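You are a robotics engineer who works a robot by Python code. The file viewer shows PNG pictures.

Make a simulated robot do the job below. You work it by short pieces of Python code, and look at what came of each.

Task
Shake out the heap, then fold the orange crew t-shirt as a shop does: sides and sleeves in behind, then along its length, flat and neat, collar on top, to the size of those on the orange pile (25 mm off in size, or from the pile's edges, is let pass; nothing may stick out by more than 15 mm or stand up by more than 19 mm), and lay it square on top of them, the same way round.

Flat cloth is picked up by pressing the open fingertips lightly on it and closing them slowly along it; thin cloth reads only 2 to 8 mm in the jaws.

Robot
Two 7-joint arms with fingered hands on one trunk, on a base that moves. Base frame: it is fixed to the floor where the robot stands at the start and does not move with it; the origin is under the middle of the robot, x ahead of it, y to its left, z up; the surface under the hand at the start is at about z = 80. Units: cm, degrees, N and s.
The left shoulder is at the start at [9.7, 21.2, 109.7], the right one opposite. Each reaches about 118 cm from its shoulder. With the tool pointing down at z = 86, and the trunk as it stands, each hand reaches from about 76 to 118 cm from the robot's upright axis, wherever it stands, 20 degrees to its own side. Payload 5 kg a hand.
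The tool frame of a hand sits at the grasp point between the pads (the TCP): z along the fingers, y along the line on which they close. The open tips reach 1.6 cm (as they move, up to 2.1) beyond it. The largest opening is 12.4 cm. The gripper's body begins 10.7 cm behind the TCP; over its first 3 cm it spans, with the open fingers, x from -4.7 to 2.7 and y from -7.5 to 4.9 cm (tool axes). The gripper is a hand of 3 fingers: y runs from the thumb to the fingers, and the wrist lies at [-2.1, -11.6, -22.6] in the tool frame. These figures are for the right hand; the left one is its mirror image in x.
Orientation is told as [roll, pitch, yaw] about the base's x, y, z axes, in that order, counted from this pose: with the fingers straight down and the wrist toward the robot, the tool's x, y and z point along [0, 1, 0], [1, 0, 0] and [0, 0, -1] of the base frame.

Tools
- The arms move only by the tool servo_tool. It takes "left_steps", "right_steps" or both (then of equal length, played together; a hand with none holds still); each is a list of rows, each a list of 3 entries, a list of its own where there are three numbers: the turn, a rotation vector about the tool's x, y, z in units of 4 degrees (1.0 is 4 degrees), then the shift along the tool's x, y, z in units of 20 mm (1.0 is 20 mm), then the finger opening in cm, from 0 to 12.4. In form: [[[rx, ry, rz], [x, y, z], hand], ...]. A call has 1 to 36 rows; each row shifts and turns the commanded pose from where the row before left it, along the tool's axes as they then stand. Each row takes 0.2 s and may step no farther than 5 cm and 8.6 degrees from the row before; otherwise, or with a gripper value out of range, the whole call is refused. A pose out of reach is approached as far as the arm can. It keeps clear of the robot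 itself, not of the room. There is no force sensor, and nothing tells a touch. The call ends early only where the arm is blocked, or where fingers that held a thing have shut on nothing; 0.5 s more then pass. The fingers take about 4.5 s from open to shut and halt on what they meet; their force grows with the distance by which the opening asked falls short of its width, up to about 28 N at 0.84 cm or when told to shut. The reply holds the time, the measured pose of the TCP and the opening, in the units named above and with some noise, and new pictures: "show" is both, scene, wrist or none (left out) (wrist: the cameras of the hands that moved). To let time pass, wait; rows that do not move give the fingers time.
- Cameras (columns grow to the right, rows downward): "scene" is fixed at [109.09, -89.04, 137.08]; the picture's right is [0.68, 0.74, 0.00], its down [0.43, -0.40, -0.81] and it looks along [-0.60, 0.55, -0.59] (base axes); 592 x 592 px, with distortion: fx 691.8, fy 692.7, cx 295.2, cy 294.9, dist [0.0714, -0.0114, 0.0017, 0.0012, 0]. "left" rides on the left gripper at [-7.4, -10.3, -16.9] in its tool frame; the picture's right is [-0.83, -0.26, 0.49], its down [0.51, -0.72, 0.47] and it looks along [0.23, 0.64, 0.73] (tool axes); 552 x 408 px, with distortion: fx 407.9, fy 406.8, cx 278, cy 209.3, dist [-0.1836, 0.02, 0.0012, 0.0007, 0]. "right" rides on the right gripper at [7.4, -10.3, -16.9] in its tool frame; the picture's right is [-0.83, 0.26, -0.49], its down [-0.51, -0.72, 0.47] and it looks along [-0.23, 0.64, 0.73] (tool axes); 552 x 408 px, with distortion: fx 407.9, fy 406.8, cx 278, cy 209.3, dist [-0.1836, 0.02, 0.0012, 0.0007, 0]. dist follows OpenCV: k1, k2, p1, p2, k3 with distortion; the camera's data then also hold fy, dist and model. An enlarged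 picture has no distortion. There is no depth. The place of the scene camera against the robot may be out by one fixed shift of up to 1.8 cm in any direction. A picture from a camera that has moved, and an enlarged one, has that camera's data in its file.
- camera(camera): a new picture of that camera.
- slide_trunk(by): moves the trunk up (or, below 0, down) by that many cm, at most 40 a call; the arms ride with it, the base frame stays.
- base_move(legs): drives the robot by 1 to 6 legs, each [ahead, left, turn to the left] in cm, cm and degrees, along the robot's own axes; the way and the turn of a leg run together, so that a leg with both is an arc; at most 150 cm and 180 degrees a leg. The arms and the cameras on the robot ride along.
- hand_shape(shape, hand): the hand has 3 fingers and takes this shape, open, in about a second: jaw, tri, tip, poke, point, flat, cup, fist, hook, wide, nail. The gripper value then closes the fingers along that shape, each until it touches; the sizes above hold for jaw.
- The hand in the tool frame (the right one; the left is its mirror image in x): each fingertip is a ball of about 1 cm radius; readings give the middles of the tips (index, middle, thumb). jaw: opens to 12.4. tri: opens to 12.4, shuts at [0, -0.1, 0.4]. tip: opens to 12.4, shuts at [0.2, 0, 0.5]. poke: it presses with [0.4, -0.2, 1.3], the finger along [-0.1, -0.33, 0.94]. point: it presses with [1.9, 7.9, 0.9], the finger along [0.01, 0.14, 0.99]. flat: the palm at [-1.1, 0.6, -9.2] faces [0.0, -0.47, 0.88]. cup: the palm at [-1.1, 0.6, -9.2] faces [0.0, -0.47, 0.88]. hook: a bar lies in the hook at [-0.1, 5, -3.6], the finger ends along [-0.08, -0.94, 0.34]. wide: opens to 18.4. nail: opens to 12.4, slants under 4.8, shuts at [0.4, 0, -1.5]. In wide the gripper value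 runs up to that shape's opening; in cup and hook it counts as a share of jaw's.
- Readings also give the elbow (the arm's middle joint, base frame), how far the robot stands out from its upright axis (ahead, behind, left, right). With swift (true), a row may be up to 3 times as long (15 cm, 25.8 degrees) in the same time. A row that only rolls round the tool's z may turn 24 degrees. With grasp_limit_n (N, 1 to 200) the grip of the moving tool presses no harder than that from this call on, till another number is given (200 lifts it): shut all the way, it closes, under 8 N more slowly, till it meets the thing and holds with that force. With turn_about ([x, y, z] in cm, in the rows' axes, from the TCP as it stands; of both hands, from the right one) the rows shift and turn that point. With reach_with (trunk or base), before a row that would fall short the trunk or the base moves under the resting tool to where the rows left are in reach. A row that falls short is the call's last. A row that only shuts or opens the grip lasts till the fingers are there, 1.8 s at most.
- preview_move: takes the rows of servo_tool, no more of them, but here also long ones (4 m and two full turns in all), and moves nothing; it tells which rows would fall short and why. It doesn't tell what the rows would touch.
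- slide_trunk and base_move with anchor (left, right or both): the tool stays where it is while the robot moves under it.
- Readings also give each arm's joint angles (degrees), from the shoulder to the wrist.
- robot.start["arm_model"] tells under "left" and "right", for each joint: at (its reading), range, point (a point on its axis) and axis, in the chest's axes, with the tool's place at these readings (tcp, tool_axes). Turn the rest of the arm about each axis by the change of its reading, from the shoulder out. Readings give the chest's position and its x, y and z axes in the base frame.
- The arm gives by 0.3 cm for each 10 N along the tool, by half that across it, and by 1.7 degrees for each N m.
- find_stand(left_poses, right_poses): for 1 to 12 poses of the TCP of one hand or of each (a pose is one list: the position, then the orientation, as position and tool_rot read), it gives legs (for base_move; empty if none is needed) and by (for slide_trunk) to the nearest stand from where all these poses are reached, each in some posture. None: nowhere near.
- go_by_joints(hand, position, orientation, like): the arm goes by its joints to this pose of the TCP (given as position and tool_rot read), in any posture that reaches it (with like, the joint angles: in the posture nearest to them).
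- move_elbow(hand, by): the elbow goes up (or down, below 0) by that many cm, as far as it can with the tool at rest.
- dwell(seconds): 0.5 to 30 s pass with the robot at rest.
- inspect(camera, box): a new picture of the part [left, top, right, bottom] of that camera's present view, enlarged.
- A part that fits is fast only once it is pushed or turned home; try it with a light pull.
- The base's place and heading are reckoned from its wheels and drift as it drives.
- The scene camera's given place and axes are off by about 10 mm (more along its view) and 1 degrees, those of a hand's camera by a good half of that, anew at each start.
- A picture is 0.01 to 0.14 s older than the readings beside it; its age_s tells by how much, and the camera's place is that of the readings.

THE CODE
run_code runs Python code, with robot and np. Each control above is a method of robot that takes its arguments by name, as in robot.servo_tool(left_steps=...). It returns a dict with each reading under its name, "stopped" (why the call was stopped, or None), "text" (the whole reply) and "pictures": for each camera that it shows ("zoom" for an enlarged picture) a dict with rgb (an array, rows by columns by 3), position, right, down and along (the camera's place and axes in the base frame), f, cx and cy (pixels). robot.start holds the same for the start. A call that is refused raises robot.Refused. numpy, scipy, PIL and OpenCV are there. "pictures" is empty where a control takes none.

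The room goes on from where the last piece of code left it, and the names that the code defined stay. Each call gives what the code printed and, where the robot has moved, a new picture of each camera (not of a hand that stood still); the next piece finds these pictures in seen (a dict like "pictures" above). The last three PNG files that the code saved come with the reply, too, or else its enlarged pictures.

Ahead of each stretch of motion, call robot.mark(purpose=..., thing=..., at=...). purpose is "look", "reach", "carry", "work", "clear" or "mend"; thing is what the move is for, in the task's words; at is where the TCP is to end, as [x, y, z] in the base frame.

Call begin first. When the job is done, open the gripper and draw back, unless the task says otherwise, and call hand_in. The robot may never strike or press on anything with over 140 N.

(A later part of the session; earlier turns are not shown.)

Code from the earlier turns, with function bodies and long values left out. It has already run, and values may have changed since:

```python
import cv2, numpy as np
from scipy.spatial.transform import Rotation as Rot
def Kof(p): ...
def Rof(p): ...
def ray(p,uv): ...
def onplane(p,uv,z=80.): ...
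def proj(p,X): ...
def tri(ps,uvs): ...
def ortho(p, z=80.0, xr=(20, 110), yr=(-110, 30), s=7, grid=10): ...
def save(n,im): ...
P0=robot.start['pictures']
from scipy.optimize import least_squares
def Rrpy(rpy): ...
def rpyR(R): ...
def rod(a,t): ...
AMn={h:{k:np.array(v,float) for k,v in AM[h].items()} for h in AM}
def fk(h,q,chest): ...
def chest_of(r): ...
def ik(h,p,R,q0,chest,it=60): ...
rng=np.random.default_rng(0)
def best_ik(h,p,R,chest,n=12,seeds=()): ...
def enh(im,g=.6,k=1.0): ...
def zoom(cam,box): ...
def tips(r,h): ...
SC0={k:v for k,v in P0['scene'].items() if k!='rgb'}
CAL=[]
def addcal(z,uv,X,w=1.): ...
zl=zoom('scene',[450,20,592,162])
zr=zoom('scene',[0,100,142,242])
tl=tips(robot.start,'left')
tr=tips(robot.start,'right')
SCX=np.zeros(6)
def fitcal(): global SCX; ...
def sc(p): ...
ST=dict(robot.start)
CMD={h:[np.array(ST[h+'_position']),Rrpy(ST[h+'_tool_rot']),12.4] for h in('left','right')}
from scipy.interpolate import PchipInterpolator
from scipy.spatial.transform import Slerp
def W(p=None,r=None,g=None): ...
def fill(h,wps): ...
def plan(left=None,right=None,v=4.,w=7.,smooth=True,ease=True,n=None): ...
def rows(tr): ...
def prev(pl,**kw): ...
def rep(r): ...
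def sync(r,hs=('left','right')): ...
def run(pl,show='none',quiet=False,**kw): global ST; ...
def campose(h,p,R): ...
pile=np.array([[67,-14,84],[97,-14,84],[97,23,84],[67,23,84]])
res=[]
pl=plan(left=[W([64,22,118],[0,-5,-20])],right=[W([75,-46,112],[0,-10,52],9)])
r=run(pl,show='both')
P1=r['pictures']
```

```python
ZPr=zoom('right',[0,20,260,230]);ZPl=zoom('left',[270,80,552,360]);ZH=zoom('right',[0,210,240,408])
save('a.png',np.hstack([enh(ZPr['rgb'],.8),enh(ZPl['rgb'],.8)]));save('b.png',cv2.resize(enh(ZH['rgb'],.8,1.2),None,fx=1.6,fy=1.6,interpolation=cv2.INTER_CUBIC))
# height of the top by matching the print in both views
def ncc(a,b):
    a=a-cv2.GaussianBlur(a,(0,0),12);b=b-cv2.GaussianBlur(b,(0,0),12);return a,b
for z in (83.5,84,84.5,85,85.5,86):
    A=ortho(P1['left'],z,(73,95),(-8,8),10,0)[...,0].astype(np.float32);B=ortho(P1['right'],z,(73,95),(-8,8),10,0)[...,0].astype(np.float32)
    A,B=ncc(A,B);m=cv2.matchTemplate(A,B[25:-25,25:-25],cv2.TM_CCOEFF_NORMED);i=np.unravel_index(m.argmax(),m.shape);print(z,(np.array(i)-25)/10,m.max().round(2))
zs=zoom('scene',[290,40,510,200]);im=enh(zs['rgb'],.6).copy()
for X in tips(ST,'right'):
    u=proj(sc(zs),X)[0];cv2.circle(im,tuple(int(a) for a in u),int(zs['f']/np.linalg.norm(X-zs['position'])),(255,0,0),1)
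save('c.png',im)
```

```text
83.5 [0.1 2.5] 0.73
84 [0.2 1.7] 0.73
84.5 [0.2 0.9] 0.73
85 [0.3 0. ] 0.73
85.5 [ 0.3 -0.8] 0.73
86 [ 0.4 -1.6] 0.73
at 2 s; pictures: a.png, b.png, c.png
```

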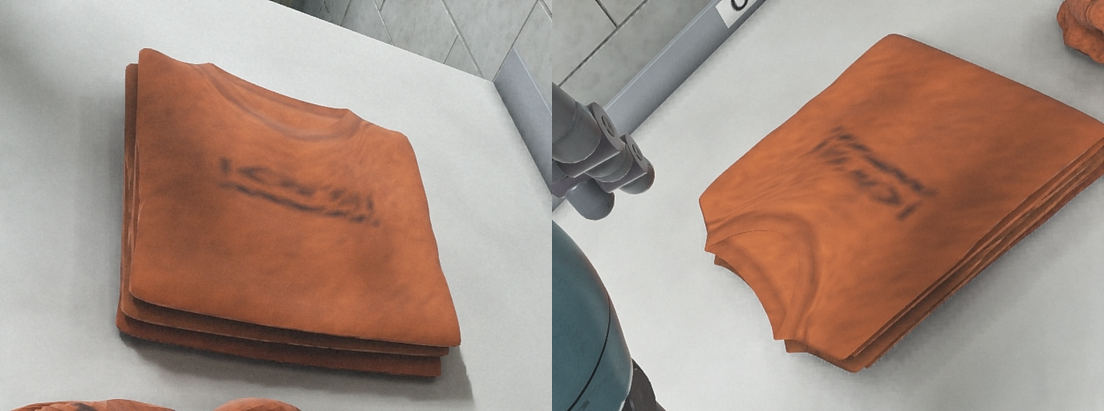

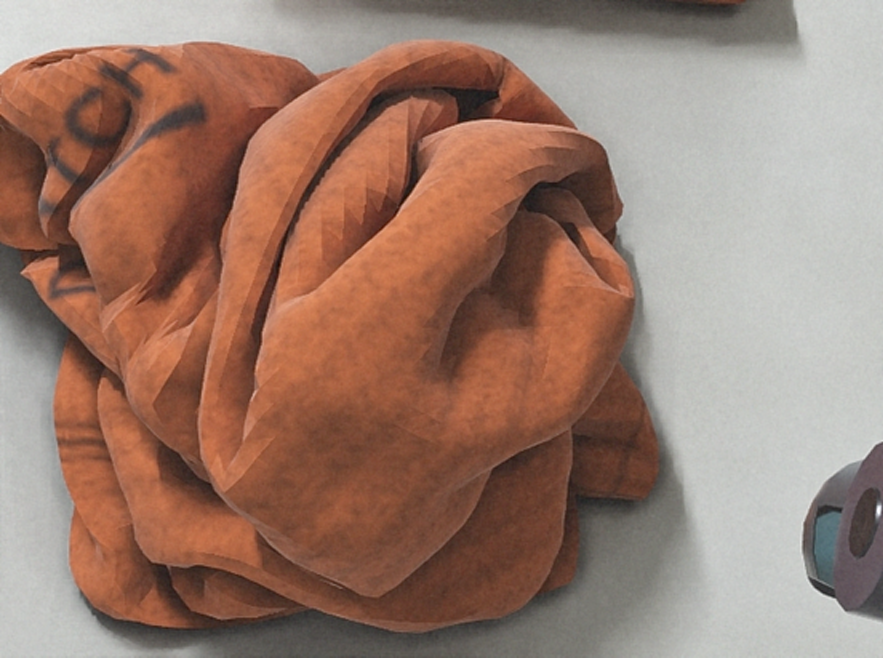

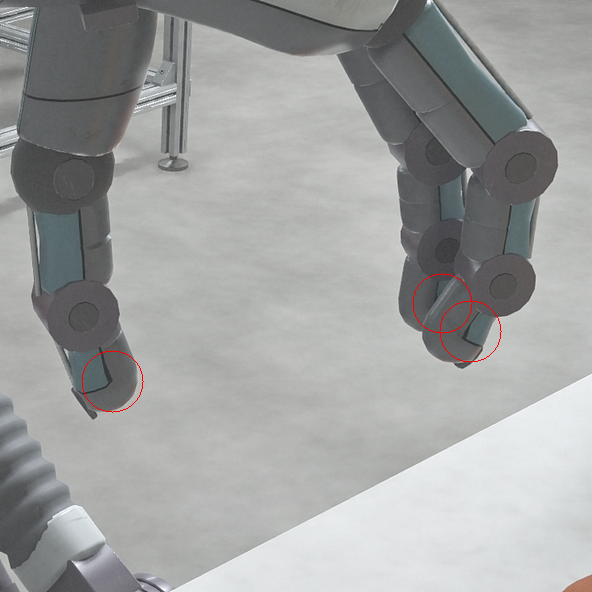

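```python
for n,a,b in(('far fold',(460,344),(340,34)),('far sh',(405,134),(147,200)),('far collar',(347,109),(154,250)),('near collar',(210,64),(223,339)),('near sh',(143,49),(293,359))):
    X,e=tri([ZPr,ZPl],[a,b]);print(n,X.round(1),np.round(e,2))
print('near fold',onplane(ZPr,(130,293),84.8).round(1), 'bottom',onplane(ZPr,[(119,330),(440,375)],80.5).round(1))
print('item2 corner',tri([ZH,sc(P1['scene'])],[(648/1.6,498/1.6),(435,415)]))
print(onplane(ZH,np.array([(648,498),(660,455),(620,365),(580,497),(572,588)])/1.6,80.5).round(1))
print('near fold stereo',tri([ZPr,sc(P1['scene'])],[(130,293),(497,234)]), tri([ZPr,sc(P1['scene'])],[(119,328),(490,259)]))
save('a.png',np.hstack([ortho(sc(P1['scene']),80.5,(65,92),(-52,-22),16,5),ortho(ZH,80.5,(65,92),(-52,-22),16,5)]))
```

```text
far fold [ 94.6 -17.1  84.9] [0.06 0.06]
far sh [98.3 15.1 84.7] [0.15 0.15]
far collar [92.6 19.1 83.5] [0.13 0.13]
near collar [77.9 20.6 83.3] [0.29 0.29]
near sh [71.2 17.2 84.8] [0.59 0.59]
near fold [[ 68.6 -13.8  84.8]] bottom [[ 68.4 -13.7  80.5]
 [ 94.5 -17.5  80.5]]
item2 corner (array([ 81.43204614, -42.80251892,  80.8996227 ]), [np.float64(0.21410636411943776), np.float64(0.2141063641194545)])
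[[ 81.8 -42.5  80.5]
 [ 82.7 -41.   80.5]
 [ 82.  -36.9  80.5]
 [ 79.1 -41.8  80.5]
 [ 78.1 -44.9  80.5]]
near fold stereo (array([ 68.54588251, -14.23028723,  85.65301035]), [np.float64(0.23692347321761767), np.float64(0.23692347321762405)]) (array([ 68.29509287, -14.18097675,  81.49868225]), [np.float64(0.10765144346589725), np.float64(0.10765144346590134)])
at 2 s; pictures: a.png
```

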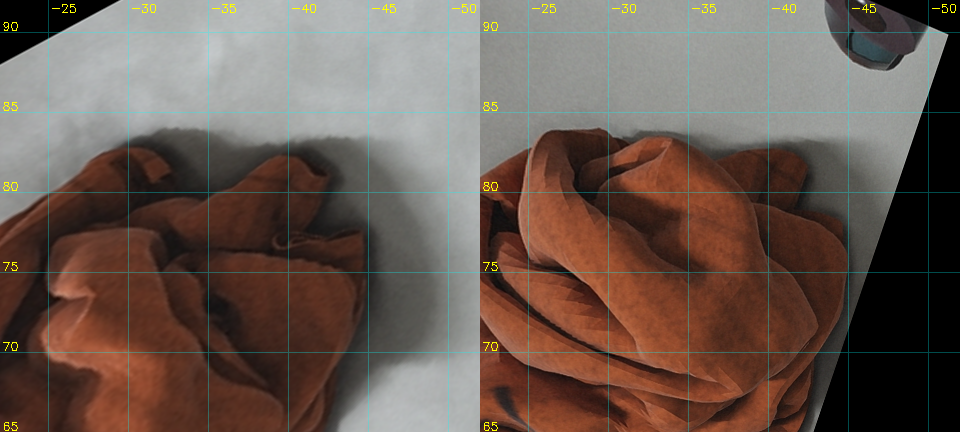

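```python
TIPLOG=[]
def logtips(r):
    for h in('left','right'):TIPLOG.append((h,r[h+'_finger_gap'],r[h+'_fingertips']))
logtips(ST);print(TIPLOG)
pl=plan(right=[W([80.8,-41.5,96],[0,0,66],6.5),W([80.8,-41.2,85.0],[0,0,68],6)])
prev(pl)
robot.mark(purpose='reach',thing='hem corner of the orange t-shirt in the heap',at=[80.8,-41.2,81.8])
r=run(pl,show='both');logtips(r);print(r['right_fingertips'],tips(r,'right').round(1))
zs=zoom('scene',[350,290,510,450]);im=enh(zs['rgb'],.6).copy()
for X in tips(ST,'right'):
    u=proj(sc(zs),X)[0];cv2.circle(im,tuple(int(a) for a in u),int(zs['f']/np.linalg.norm(X-zs['position'])),(255,0,0),1)
save('c.png',im)
```

```text
[('left', 12.38, [[-0.89, 7.14, 0.41], [1.56, 7.08, 0.45], [-0.06, -7.2, 0.16]]), ('right', 8.71, [[0.79, 5.31, 0.48], [-1.58, 5.55, 0.43], [-0.06, -5.46, 0.38]])]
rows 8 | every row is in reach
right fingertips at the last pose, as now bent (base frame): [[82.0, -36.0, 84.5], [84.3, -36.7, 84.5], [78.8, -46.2, 84.7]]
t 4.6 stopped None base [-0.25, -0.31, -0.1] chest [8.02, 0.0, 110.97]
  left [63.95, 22.02, 117.97] [-0.1, -5.0, -19.9] gap 12.38 q [137.9, 62.3, -62.9, 120.1, -92.2, 87.3, -140.5] elb [33.8, 62.1, 116.78]
  right [80.75, -41.22, 85.06] [0.2, 0.2, 67.9] gap 5.94 q [-20.6, 129.8, 29.7, 78.6, -19.2, 50.9, 99.5] elb [37.98, -56.83, 125.0]
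[[0.78, 3.97, 0.48], [-1.55, 3.98, 0.51], [-0.05, -3.96, 0.48]] [[ 81.5 -37.2  84.6]
 [ 83.7 -38.1  84.5]
 [ 79.3 -44.9  84.6]]
at 5 s; pictures: scene, right, c.png
```

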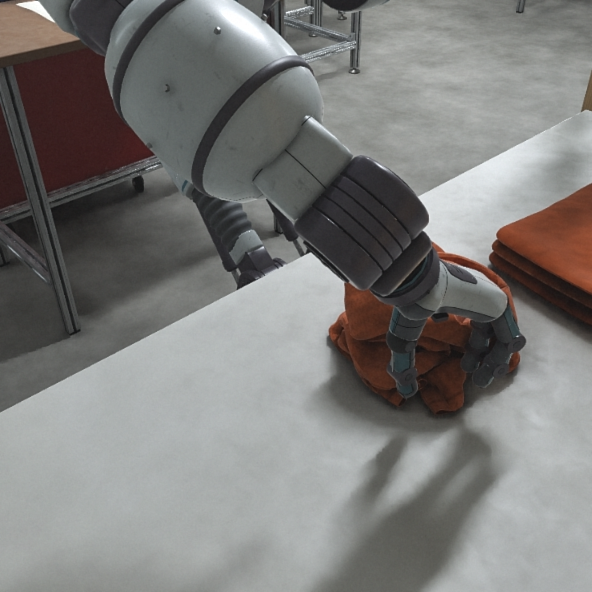

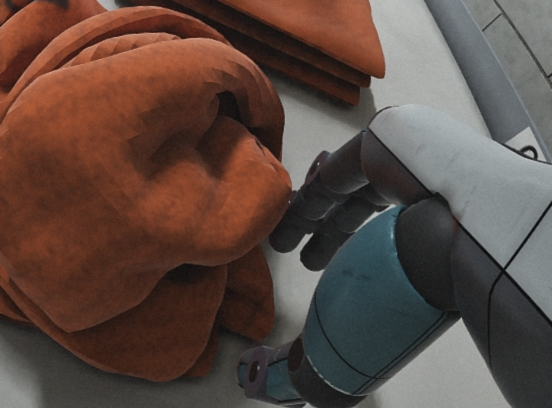

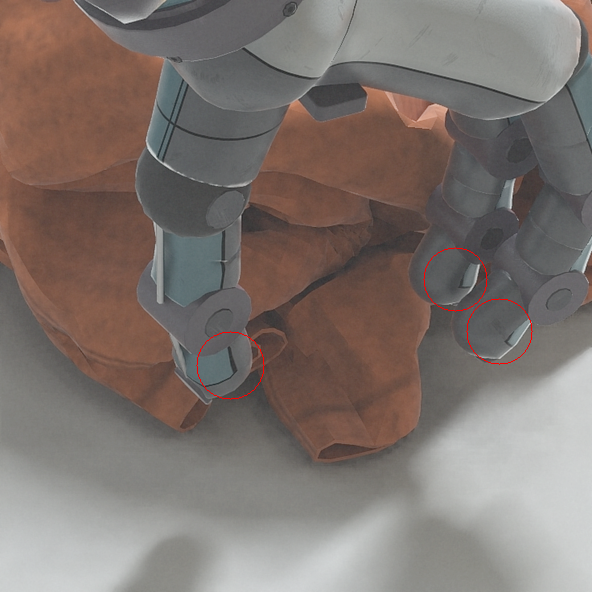

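```python
t=tips(ST,'right');addcal(zs,(217,362),t[2]);addcal(zs,(444,272),t[0]);addcal(zs,(488,325),t[1]);fitcal()
def grip(left=None,right=None,step=.7,hold=2,show='none',**kw):
    G={h:g for h,g in(('left',left),('right',right)) if g is not None}
    n=max(1,int(np.ceil(max(abs(CMD[h][2]-g) for h,g in G.items())/step)))
    pl={h:[(CMD[h][0],CMD[h][1],a) for a in list(np.linspace(CMD[h][2],g,n+1))+[g]*hold] for h,g in G.items()}
    return run(pl,show=show,**kw)
r=run(plan(right=[W([80.7,-41.0,81.5])],v=1.5))
r=grip(right=0,show='both');print(r['right_fingertips'])
zs=zoom('scene',[370,320,490,440]);save('c.png',enh(zs['rgb'],.6))
```

```text
cal [ 1.43 -0.39 -0.23 -0.93 -0.3   0.  ] res cm [-0.16 -0.06 -0.04  0.14 -0.03 -0.09  0.02 -0.12 -0.01  0.01  0.14 -0.03
  0.07  0.12  0.05  0.08]
t 5.7 stopped None base [-0.25, -0.32, -0.1] chest [8.02, 0.01, 110.97]
  left [63.94, 22.04, 117.97] [-0.1, -5.0, -19.9] gap 12.38 q [137.9, 62.3, -62.9, 120.1, -92.2, 87.3, -140.5] elb [33.8, 62.1, 116.78]
  right [80.69, -40.95, 81.62] [0.1, 0.1, 67.9] gap 5.94 q [-23.7, 129.8, 30.0, 78.7, -18.5, 48.4, 97.6] elb [38.81, -56.79, 123.51]
t 8.6 stopped None base [-0.25, -0.31, -0.1] chest [8.01, 0.02, 110.97]
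  left [63.93, 22.05, 117.97] [-0.1, -5.0, -19.8] gap 12.38 q [137.9, 62.3, -62.9, 120.1, -92.2, 87.3, -140.5] elb [33.8, 62.1, 116.78]
  right [80.64, -40.96, 81.69] [0.1, 0.1, 67.9] gap 0.79 q [-23.6, 129.7, 30.0, 78.8, -18.5, 48.5, 97.6] elb [38.71, -56.79, 123.51]
[[0.78, 1.34, 0.54], [-1.45, 0.98, 0.23], [0.11, -0.78, 0.1]]
at 9 s; pictures: scene, right, c.png
```

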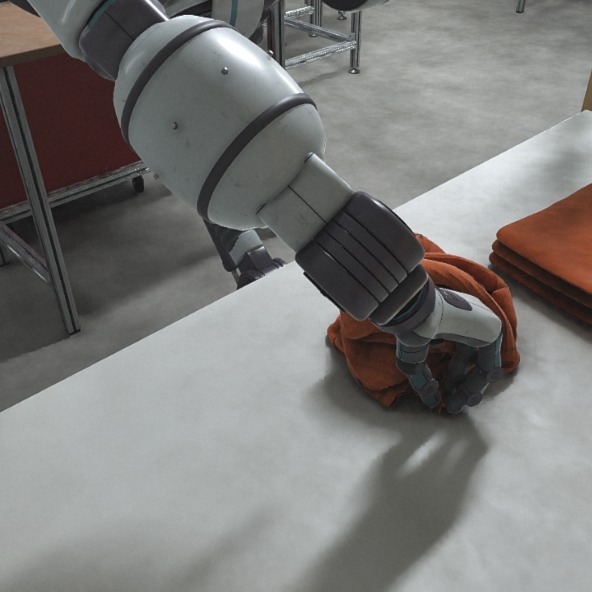

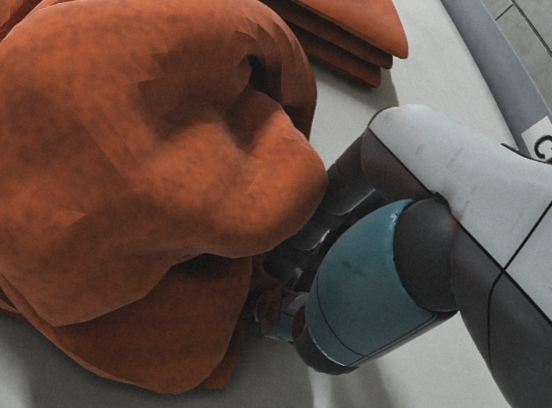

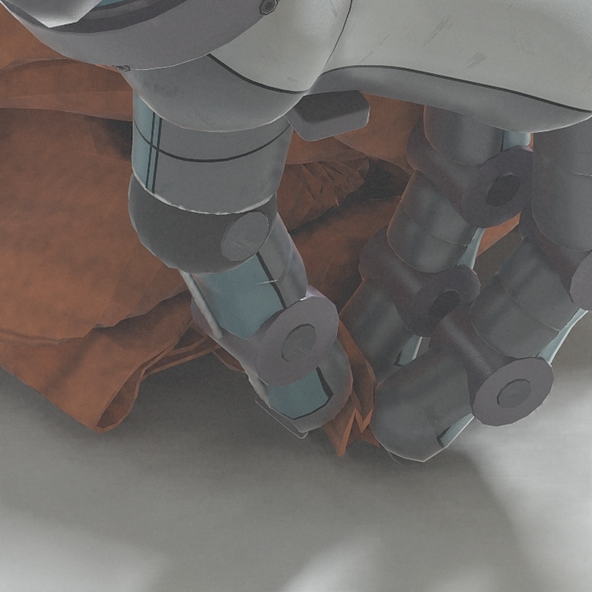

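```python
def Ry(a): return Rot.from_euler('y',a,degrees=True).as_matrix()
def Rx(a): return Rot.from_euler('x',a,degrees=True).as_matrix()
def Rz(a): return Rot.from_euler('z',a,degrees=True).as_matrix()
pl=plan(right=[W([82,-44,90],Rrpy([0,0,68])),W([81,-54,110],Ry(-15)@Rrpy([0,0,66])),W([79,-58,132],Ry(-40)@Rrpy([0,0,62]))],v=3.2)
prev(pl)
robot.mark(purpose='work',thing='lift the orange t-shirt out of the heap',at=[79,-58,132])
r=run(pl,show='both')
```

```text
rows 17 | every row is in reach
right fingertips at the last pose, as now bent (base frame): [[79.2, -56.4, 131.6], [80.5, -57.8, 132.9], [78.7, -58.6, 131.6]]
t 12.5 stopped None base [-0.25, -0.31, -0.1] chest [8.06, 0.04, 110.87]
  left [63.98, 22.04, 117.95] [-0.1, -5.0, -19.8] gap 12.38 q [138.0, 62.3, -62.8, 120.1, -92.1, 87.4, -140.5] elb [33.81, 61.99, 116.71]
  right [78.99, -57.97, 132.0] [-36.2, -17.4, 67.7] gap 0.25 q [15.4, 118.1, 34.0, 68.5, -25.6, 59.8, 95.6] elb [20.9, -62.41, 131.48]
at 13 s; pictures: scene, right
```

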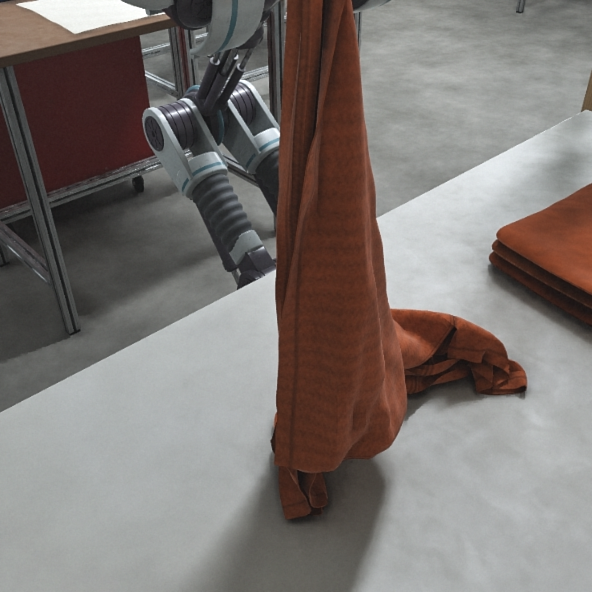

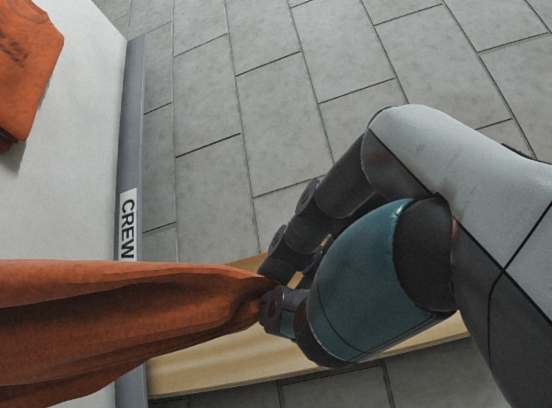

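```python
a=zoom('scene',[240,380,400,540]);b=zoom('scene',[380,280,540,440]);c=zoom('scene',[220,0,420,200]);d=zoom('scene',[220,190,420,390])
save('a.png',enh(np.vstack([np.hstack([a['rgb'],b['rgb']]),np.hstack([c['rgb'],d['rgb']])]),.7,1.5))
print(onplane(sc(seen['scene']),[(275,465),(288,518),(328,505),(525,388),(400,420)],80.5).round(1), onplane(sc(seen['scene']),[(275,465)],84).round(1))
print(proj(sc(seen['scene']),[[79,-58,z] for z in(120,110,100,90,80)]).round())
```

```text
[[ 74.7 -60.   80.5]
 [ 80.2 -63.2  80.5]
 [ 81.8 -59.4  80.5]
 [ 85.7 -31.9  80.5]
 [ 79.4 -46.   80.5]] [[ 76.9 -61.9  84. ]]
[[326.  93.]
 [323. 224.]
 [321. 328.]
 [320. 412.]
 [319. 482.]]
at 14 s; pictures: a.png
```

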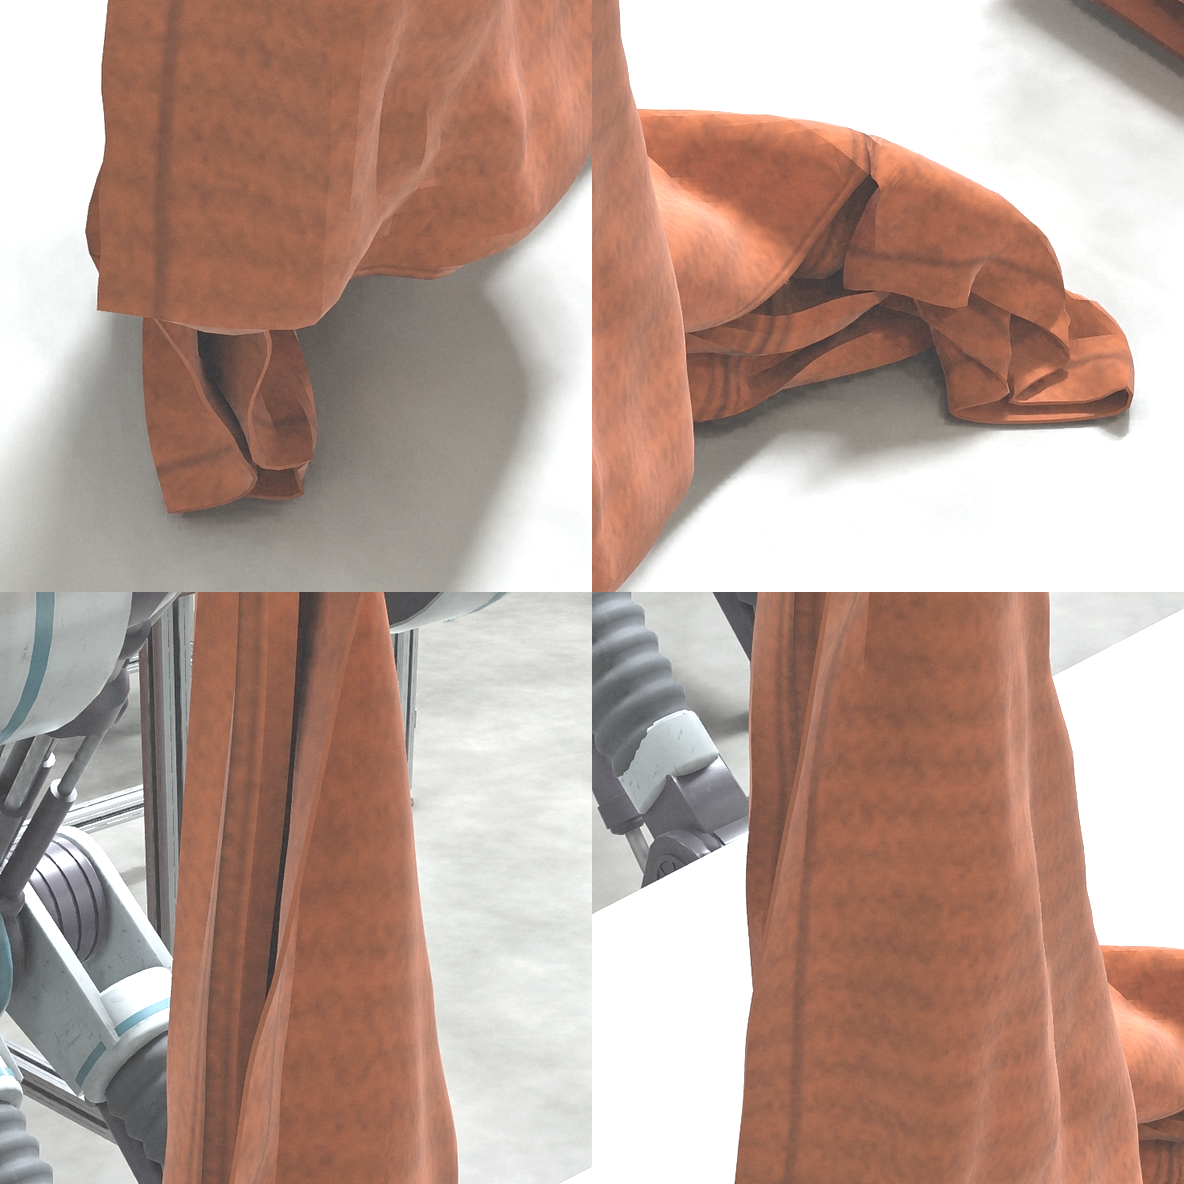

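```python
S=sc(P0['scene'])
print(onplane(S,[(73,333),(138,192),(280,232),(355,72),(0,400),(100,370),(200,310)],0).round(0))
print(onplane(S,[(80,40),(0,68),(150,25)],80).round(0))
print(ST['stands out'])
save('a.png',ortho(S,0,(-130,60),(-110,130),4,20))
```

```text
[[ -57.  -30.    0.]
 [-121.   33.    0.]
 [ -57.   55.    0.]
 [-157.  200.    0.]
 [ -45.  -58.    0.]
 [ -37.  -32.    0.]
 [ -40.    5.    0.]]
[[-67.  -4.  80.]
 [-60. -29.  80.]
 [-66.  17.  80.]]
[82.0, 30.0, 71.0, 79.0]
at 14 s; pictures: a.png
```

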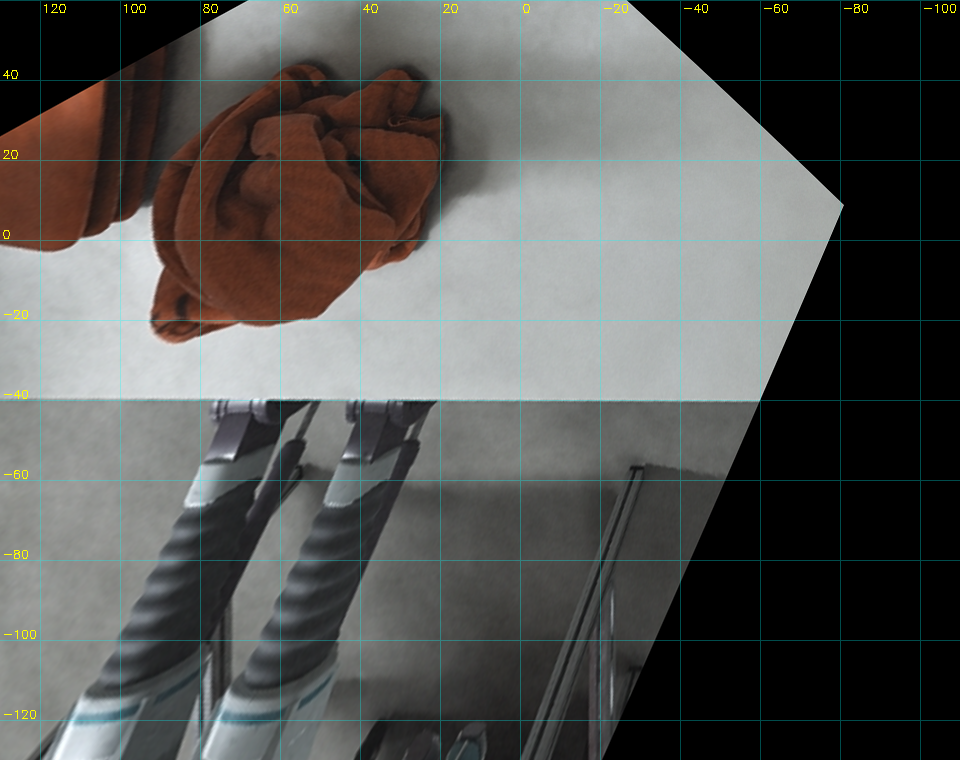

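```python
prev(plan(right=[W([79,-3,132])]))
prev(plan(right=[W([79,-3,132]),W([78,-5,158],Ry(-70)@Rrpy([0,0,62]))]))
prev(plan(right=[W([79,-3,132]),W([76,-5,180],Ry(-90)@Rrpy([0,0,62]))]))
```

```text
rows 14 | every row is in reach
right fingertips at the last pose, as now bent (base frame): [[79.3, -1.5, 131.6], [80.5, -3.0, 132.9], [78.8, -3.6, 131.6]]
rows 31 | every row is in reach
right fingertips at the last pose, as now bent (base frame): [[78.4, -3.5, 157.8], [78.8, -5.0, 159.6], [78.0, -5.6, 157.6]]
rows 36 | right hand would fall short: row 34, 35, 36 (row 34: joint 2 at its end (1 is at the shoulder); short by 1.0 cm and 1.0 degrees; another posture of the arm reaches the last pose; with reach_with the robot looks for a place from which the rows are in reach)
right fingertips at the last pose, as now bent (base frame): [[76.5, -3.5, 180.0], [76.3, -5.0, 181.8], [76.2, -5.6, 179.7]]
at 14 s; pictures: scene
```

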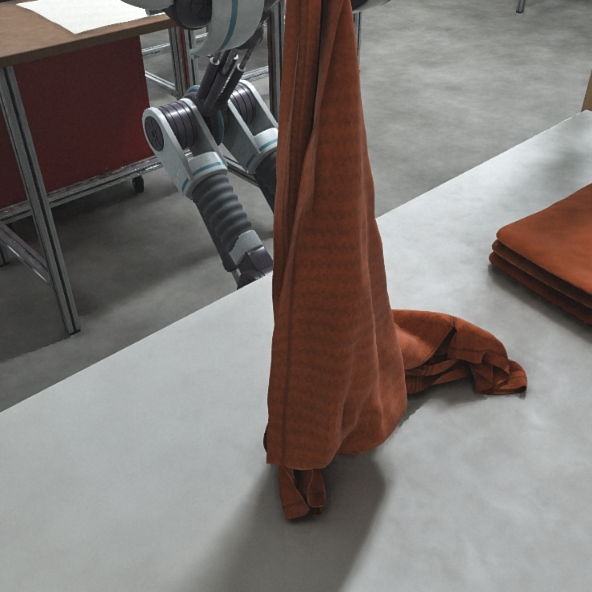

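```python
robot.mark(purpose='work',thing='orange t-shirt: step in front of the free table and lift it',at=[79,-58,152])
r=robot.base_move(legs=[[0,-55,0]],anchor='right');ST=r;rep(r);print(r['text'][:300])
r=robot.slide_trunk(by=20);ST=r;rep(r);print(r['chest axes'],r['trunk travel left (down, up)']);sync(r)
```

```text
t 26.2 stopped None base [-0.02, -55.99, 0.3] chest [8.16, -55.75, 110.88]
  left [63.92, -33.41, 117.96] [-0.1, -5.0, -19.5] gap 12.38 q [138.0, 62.3, -62.8, 120.1, -92.1, 87.4, -140.5] elb [33.51, 6.49, 116.69]
  right [79.08, -58.31, 131.97] [-36.5, -17.8, 68.2] gap 0.25 q [9.7, 146.8, 50.1, 100.6, -64.5, 25.2, 167.7] elb [30.31, -100.7, 146.1]
time: 26.2
left_position: [63.92, -33.41, 117.96]
left_tool_rot: [-0.1, -5.0, -19.5]
left_finger_gap: 12.38
left_shape: jaw
left_fingertips: [[-0.89, 7.14, 0.41], [1.56, 7.08, 0.45], [-0.06, -7.2, 0.16]]
left_joint angles: [138.0, 62.3, -62.8, 120.1, -92.1, 87.4, -140.5]
left_elbow: [33.51, 6.49, 11
t 29.3 stopped None base [-0.01, -55.99, 0.3] chest [3.92, -55.72, 130.5]
  left [64.14, -33.33, 137.76] [-0.3, -4.9, -19.6] gap 12.38 q [109.9, 54.8, -46.9, 114.9, -99.4, 95.1, -144.6] elb [35.1, 3.19, 131.41]
  right [79.28, -58.27, 151.75] [-36.5, -17.7, 68.2] gap 0.22 q [-11.7, 146.7, 55.9, 94.7, -66.9, 28.4, 165.2] elb [30.31, -100.59, 163.51]
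[[0.9302, 0.0056, -0.3671], [-0.0061, 1.0, -0.0001], [0.3671, 0.0024, 0.9302]] [-48.6, 7.7]
at 29 s; pictures: scene, right, left
```

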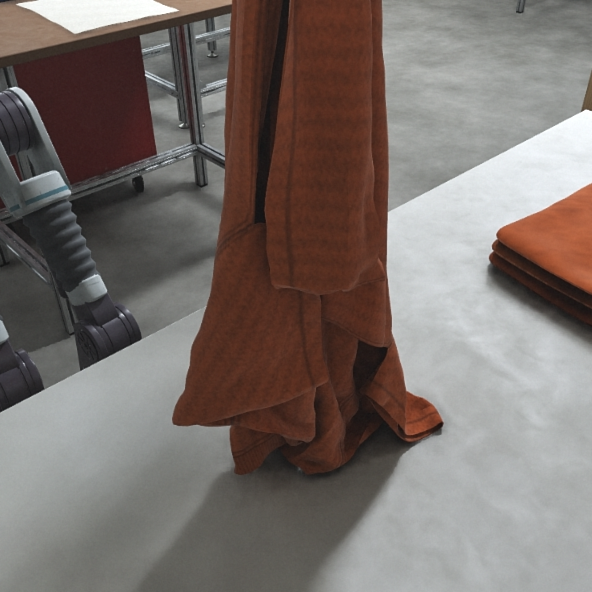

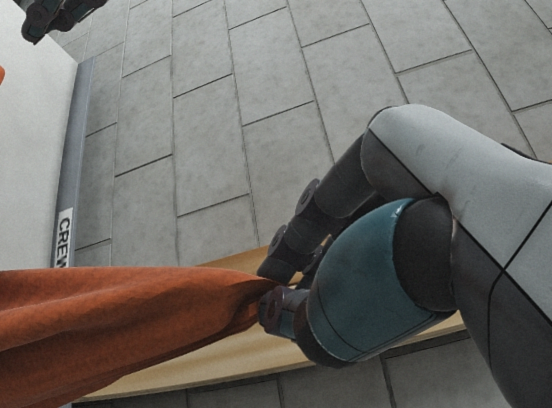

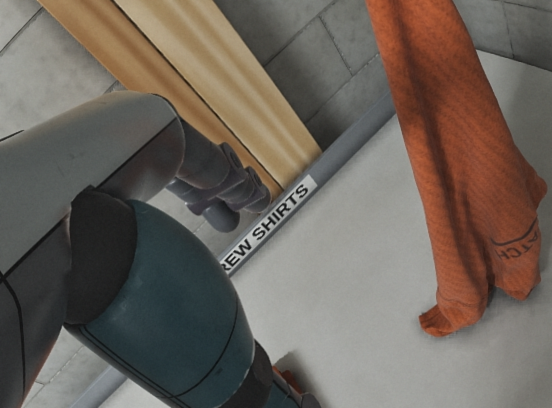

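```python
pl=plan(right=[W([84,-59,141],Ry(-36)@Rrpy([0,0,66])),W([97,-61,132],Ry(-32)@Rrpy([0,0,72]))],left=[W([70,-31,128],[0,-5,-22],9),W([77,-29,116],[0,-5,-25],6)],v=3)
prev(pl)
robot.mark(purpose='work',thing='orange t-shirt: set its second hem corner on the table',at=[97,-61,132])
r=run(pl,show='both')
```

```text
rows 10 | right hand would fall short: row 9, 10 (row 9: joint 2 at its end (1 is at the shoulder); short by 2.8 cm and 1.0 degrees; another posture of the arm reaches the last pose; with reach_with the robot looks for a place from which the rows are in reach)
left fingertips at the last pose, as now bent (base frame): [[82.9, -32.8, 116.5], [83.9, -30.5, 116.4], [70.3, -25.9, 115.4]]
right fingertips at the last pose, as now bent (base frame): [[96.9, -59.6, 131.7], [98.5, -60.8, 132.9], [96.7, -61.7, 132.0]]
OFF left 1.45 0.6
OFF right 4.56 2.1
time: 33.4
left_position: [76.22, -29.05, 117.22]
left_tool_rot: [0.1, -5.0, -24.4]
left_finger_gap: 6.23
left_shape: jaw
left_fingertips: [[-0.75, 3.96, 0.53], [1.53, 4.03, 0.52], [-0.08, -4.16, 0.27]]
left_joint angles: [91.6, 57.1, -52.9, 105.7, -108.8, 72.3, -161.3]
left_elbow: [32.7, 4.2, 122.3]
right_position: [92.91, -60.43, 133.93]
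right_tool_rot: [-31.5, -10.8, 73.3]
right_finger_gap: 0.22
right_shape: jaw
right_fingertips: [[0.75, 1.33, 0.5], [-1.51, 0.77, 0.37], [0.03, -0.74, 0.17]]
right_joint angles: [-52.1, 146.6, 90.2, 76.8, -80.6, 45.9, 144.3]
right_elbow: [46.01, -100.01, 141.8]
right hand out of reach, approached as far as the arm can: row 9 (row 9: joint 2 at its end (1 is
t 33.4 stopped None base [-0.03, -55.99, 0.4] chest [3.74, -55.74, 130.56]
  left [76.22, -29.05, 117.22] [0.1, -5.0, -24.4] gap 6.23 q [91.6, 57.1, -52.9, 105.7, -108.8, 72.3, -161.3] elb [32.7, 4.2, 122.3]
  right [92.91, -60.43, 133.93] [-31.5, -10.8, 73.3] gap 0.22 q [-52.1, 146.6, 90.2, 76.8, -80.6, 45.9, 144.3] elb [46.01, -100.01, 141.8]
at 33 s; pictures: scene, right, left
```

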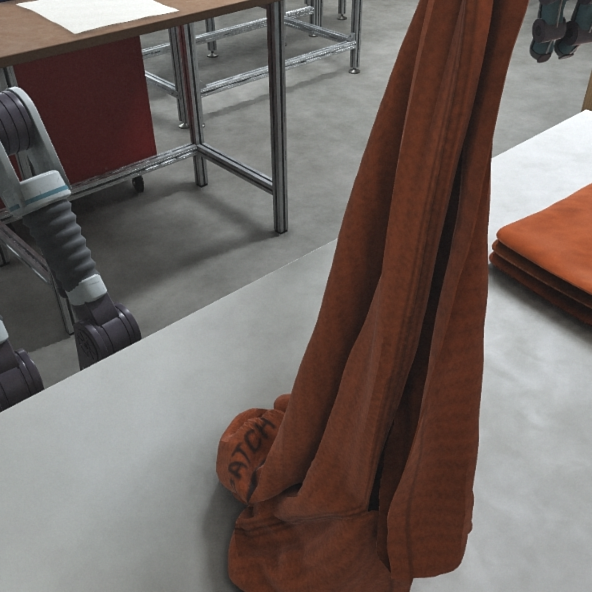

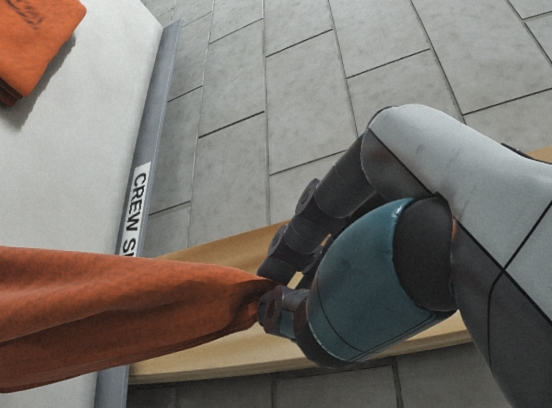

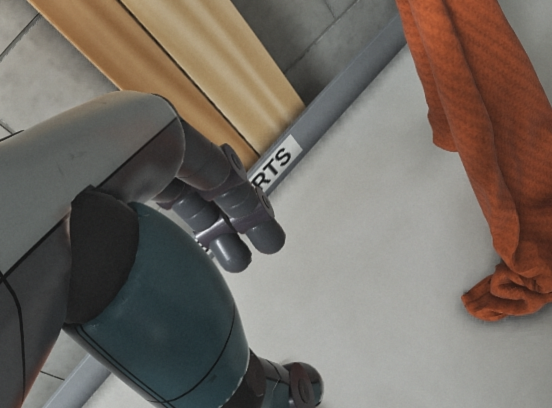

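```python
a=zoom('scene',[300,392,500,592]);b=zoom('left',[380,80,552,340])
save('a.png',enh(a['rgb'],.7,1.5));save('b.png',enh(b['rgb'],.8,1.2))
CH=chest_of(ST)
def postures(h,p,R,chest,n=60):
    rg=AMn[h]['range'];out=[]
    for k in range(n):
        q,e,pts=ik(h,np.array(p,float),R,rg[:,0]+rng.random(7)*(rg[:,1]-rg[:,0]),chest,it=50)
        if e<.2:out.append((np.min(np.minimum(q-rg[:,0],rg[:,1]-q)),q,pts[3]))
    out.sort(key=lambda a:-a[0]);return out
for m,q,e in postures('right',[94,-75,115],Ry(-30)@Rrpy([0,0,70]),CH)[:14]:print(int(m),q.round(0),e.round(0))
```

```text
65 [104.  44. -73.  78.  95. -48. -51.] [  43. -107.  126.]
65 [102.  43. -69.  78.  93. -49. -51.] [  43. -107.  125.]
49 [119.  45. -97.  78. 111. -36. -54.] [  42. -108.  134.]
45 [  85.   33.  -36.   78. -108.   68.  127.] [  44. -101.  114.]
43 [ 82.  30. -30.  78.  69. -71. -55.] [ 44. -99. 112.]
43 [109.  45. -82.  78. -80.  43. 129.] [  42. -108.  129.]
42 [105.  44. -75.  78. -84.  47. 129.] [  43. -107.  127.]
42 [ 96.  41. -59.  78. -94.  55. 129.] [  43. -106.  121.]
38 [  80.   25.  -22.   78. -118.   77.  123.] [ 45. -96. 109.]
35 [ 78.  22. -17.  78.  59. -80. -59.] [ 45. -94. 108.]
34 [ 78.  21. -15.  78.  57. -81. -60.] [ 45. -93. 108.]
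31 [ 130.   42. -116.   78.  128.  -29.  -63.] [  42. -107.  140.]
29 [  77.   16.   -8.   78. -129.   85.  117.] [ 46. -89. 107.]
24 [  76.    9.    1.   78. -137.   91.  112.] [ 47. -84. 106.]
at 36 s; pictures: a.png, b.png
```

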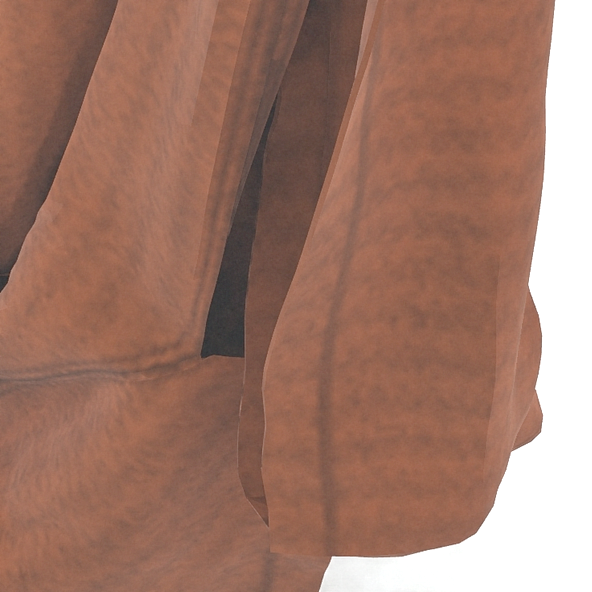

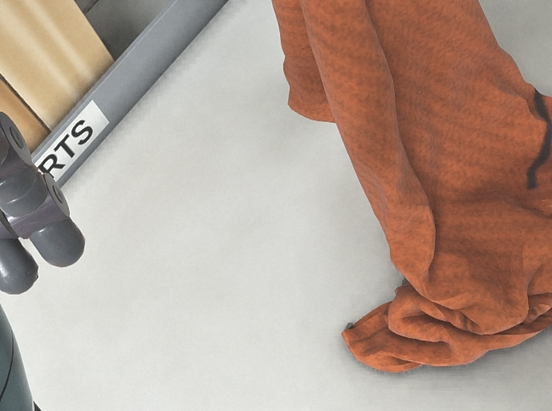

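```python
print(tri([sc(a),b],[(480,537),(290,105)]));print(tri([sc(a),b],[(400,556),(290,105)]))
for z in(84,86,88):print(onplane(sc(a),[(270,553),(480,537)],z).round(1))
print(onplane(sc(a),[(330,560),(320,590)],80.5).round(1))
def ok(r): return r['text'].startswith('every row is in reach')
pl=plan(right=[W([92,-61,127.5],Ry(-30)@Rrpy([0,0,72])),W([85,-66,119],Ry(-24)@Rrpy([0,0,66])),W([76,-74,108],Ry(-15)@Rrpy([0,0,60]))],v=2.5)
prev(pl)
```

```text
(array([ 97.39207247, -59.00745251,  87.2500605 ]), [np.float64(1.047878911402256), np.float64(1.0478789114022595)])
(array([ 96.87707073, -59.91515122,  86.81678195]), [np.float64(2.0998436507608593), np.float64(2.0998436507608584)])
[[ 92.1 -62.5  84. ]
 [ 95.8 -57.9  84. ]]
[[ 92.8 -63.5  86. ]
 [ 96.3 -59.1  86. ]]
[[ 93.5 -64.5  88. ]
 [ 96.9 -60.3  88. ]]
[[ 92.2 -59.6  80.5]
 [ 92.7 -60.5  80.5]]
rows 15 | every row is in reach
right fingertips at the last pose, as now bent (base frame): [[76.2, -72.7, 107.6], [77.8, -74.2, 108.2], [75.7, -74.7, 107.8]]
at 36 s; pictures: scene
```

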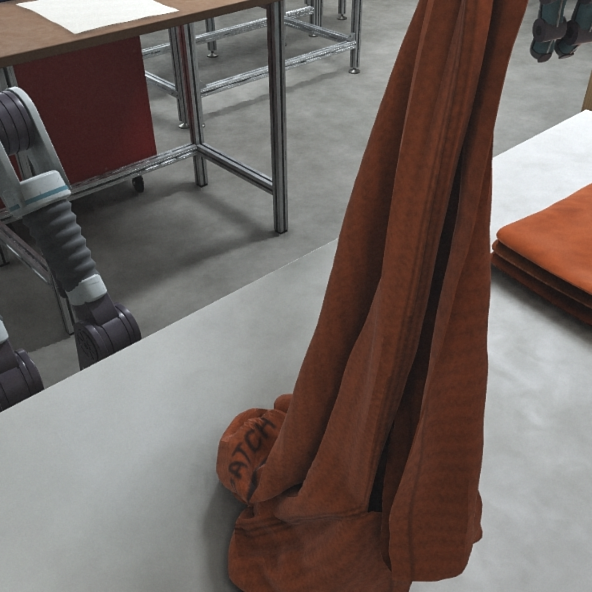

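```python
robot.mark(purpose='work',thing='orange t-shirt: draw its second hem corner clear of the sleeve',at=[103,-58,134])
r=robot.base_move(legs=[[10,2,0]]);ST=r;rep(r);sync(r);CMD['left'][2]=6.2
r=robot.dwell(seconds=1.0)
pL=robot.camera(camera='left')['pictures']['left']
save('b.png',enh(zoom('left',[330,60,552,300])['rgb'],.8,1.2))
```

```text
t 37.9 stopped None base [10.42, -53.72, 0.5] chest [13.51, -53.73, 130.57]
  left [85.93, -26.76, 117.36] [0.1, -5.1, -24.2] gap 6.26 q [91.7, 57.1, -52.9, 105.7, -108.7, 72.4, -161.3] elb [42.31, 6.37, 122.29]
  right [102.69, -58.05, 134.09] [-31.6, -10.9, 73.5] gap 0.22 q [-52.0, 146.6, 90.1, 76.7, -80.5, 45.9, 144.3] elb [56.09, -97.79, 141.8]
at 39 s; pictures: scene, right, left, b.png
```

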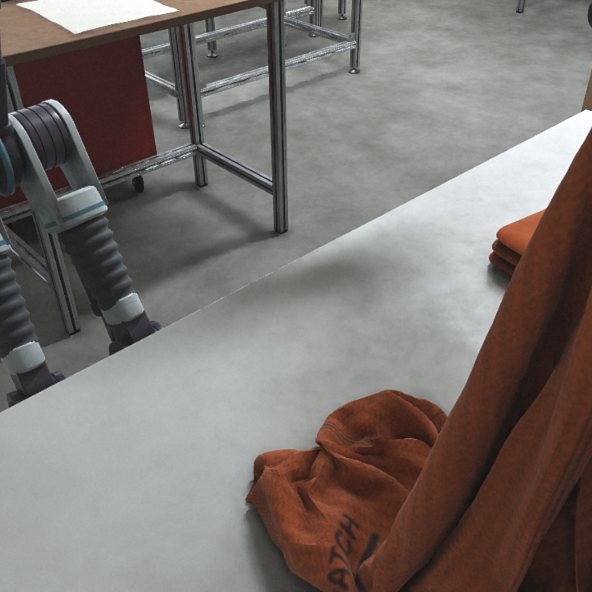

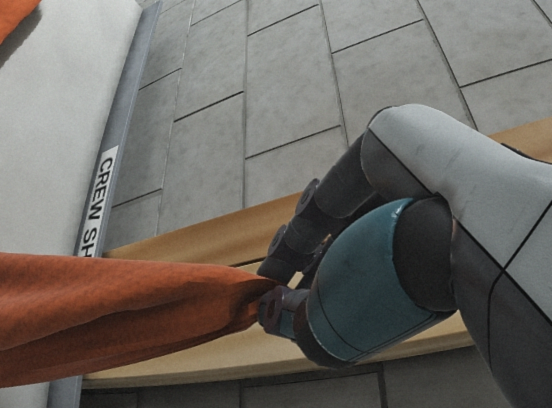

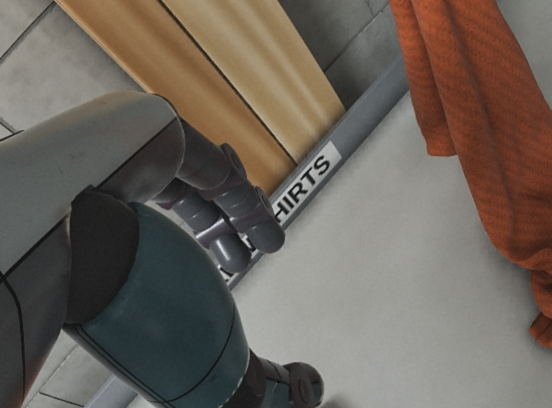

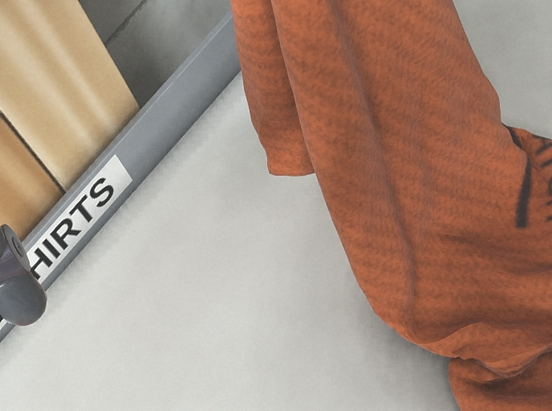

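```python
print(proj(campose('left',[98,-42,106],Rrpy([0,0,-30])),[[104,-60,80],[110,-55,80],[95,-60,80],[104,-70,80]]).round())
pl=plan(right=[W([102,-58.5,127.5],Ry(-30)@Rrpy([0,0,72])),W([95,-64,119],Ry(-24)@Rrpy([0,0,66])),W([86,-73,108],Ry(-15)@Rrpy([0,0,60]))],
        left=[W([88,-29,115],[0,-4,-25]),W([93,-35,111],[0,-2,-28]),W([98,-42,106],[0,0,-30],5)],v=2.5)
if ok(prev(pl)):
    robot.mark(purpose='work',thing='orange t-shirt: lay its second hem corner flat',at=[86,-73,108])
    r=run(pl,show='both')
    save('a.png',ortho(r['pictures']['left'],80.3,(80,125),(-85,-35),14,5))
```

```text
[[442. 209.]
 [378. 223.]
 [515. 241.]
 [482. 144.]]
rows 15 | every row is in reach
left fingertips at the last pose, as now bent (base frame): [[101.2, -44.7, 105.5], [102.3, -42.7, 105.5], [94.4, -39.9, 105.7]]
right fingertips at the last pose, as now bent (base frame): [[86.2, -71.5, 107.5], [87.9, -73.1, 108.1], [85.8, -73.6, 107.7]]
OFF left 2.33 0.7
OFF right 4.39 2.8
time: 44.3
left_position: [96.92, -40.37, 107.26]
left_tool_rot: [-0.1, -0.4, -29.4]
left_finger_gap: 4.54
left_shape: jaw
left_fingertips: [[-0.85, 2.9, 0.31], [1.48, 3.17, 0.36], [-0.02, -2.78, 0.32]]
left_joint angles: [92.6, 36.1, -60.7, 85.2, -115.3, 69.5, -166.8]
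left_elbow: [53.9, -6.49, 118.5]
right_position: [88.25, -70.43, 110.76]
right_tool_rot: [-15.3, -8.3, 62.6]
right_finger_gap: 0.22
right_shape: jaw
right_fingertips: [[0.75, 1.33, 0.5], [-1.51, 0.77, 0.37], [0.03, -0.74, 0.17]]
right_joint angles: [-46.0, 127.5, 61.1, 103.2, -79.5, 29.4, 160.2]
right_elbow: [45.9, -110.61, 140.5]
left joints allow a turn about the tool's z of: [0.0, -170.0]
right joints allow a turn about the
t 44.3 stopped stopped in row 15 (right hand): the arm was blocked; the commanded pose is now the measured one base [10.41, -53.72, 0.5] chest [13.51, -53.66, 130.59]
  left [96.92, -40.37, 107.26] [-0.1, -0.4, -29.4] gap 4.54 q [92.6, 36.1, -60.7, 85.2, -115.3, 69.5, -166.8] elb [53.9, -6.49, 118.5]
  right [88.25, -70.43, 110.76] [-15.3, -8.3, 62.6] gap 0.22 q [-46.0, 127.5, 61.1, 103.2, -79.5, 29.4, 160.2] elb [45.9, -110.61, 140.5]
at 44 s; pictures: scene, right, left, a.png
```

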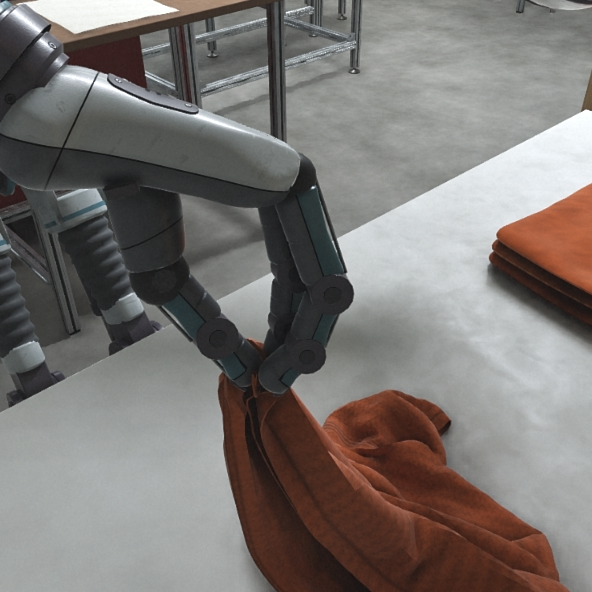

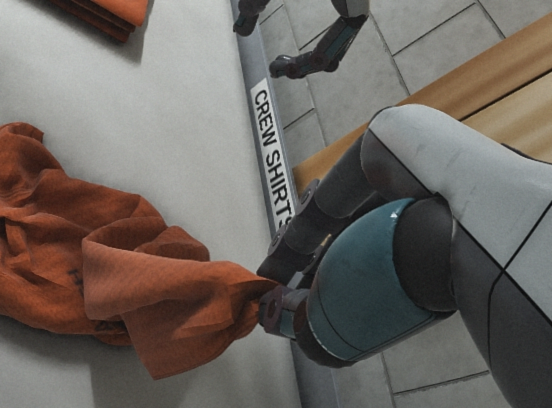

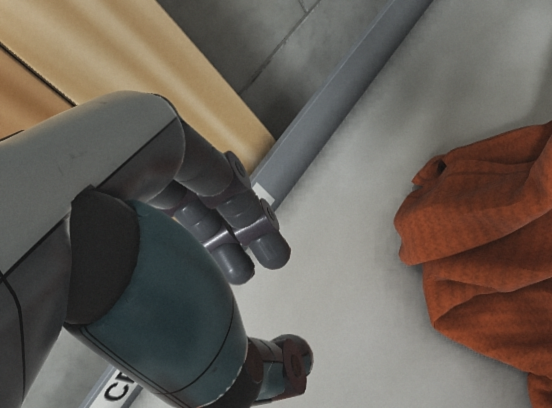

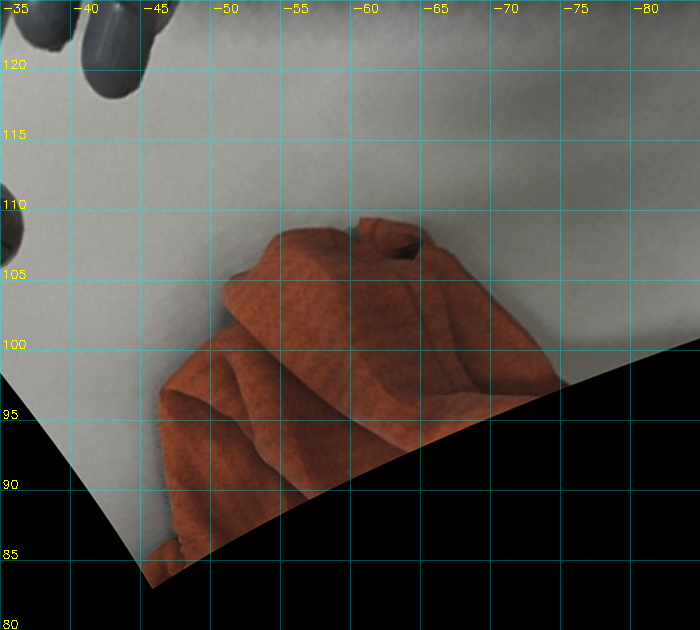

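```python
print(r['text'][600:])
b=zoom('left',[370,120,510,280]);save('b.png',cv2.resize(enh(b['rgb'],.7,1.5),None,fx=1.7,fy=1.7,interpolation=cv2.INTER_CUBIC))
```

```text
5]
left joints allow a turn about the tool's z of: [0.0, -170.0]
right joints allow a turn about the tool's z of: [0.0, -100.0]
trunk travel left (down, up): [-48.7, 7.6]
robot x, y, heading: [10.41, -53.72, 0.5]
stands out: [95.0, 26.0, 57.0, 67.0]
chest position: [13.51, -53.66, 130.59]
chest axes: [[0.9315, 0.0089, -0.3636], [-0.0097, 1.0, -0.0003], [0.3636, 0.0038, 0.9316]]
stopped in row 15 (right hand): the arm was blocked; the commanded pose is now the measured one
at 45 s; pictures: b.png
```

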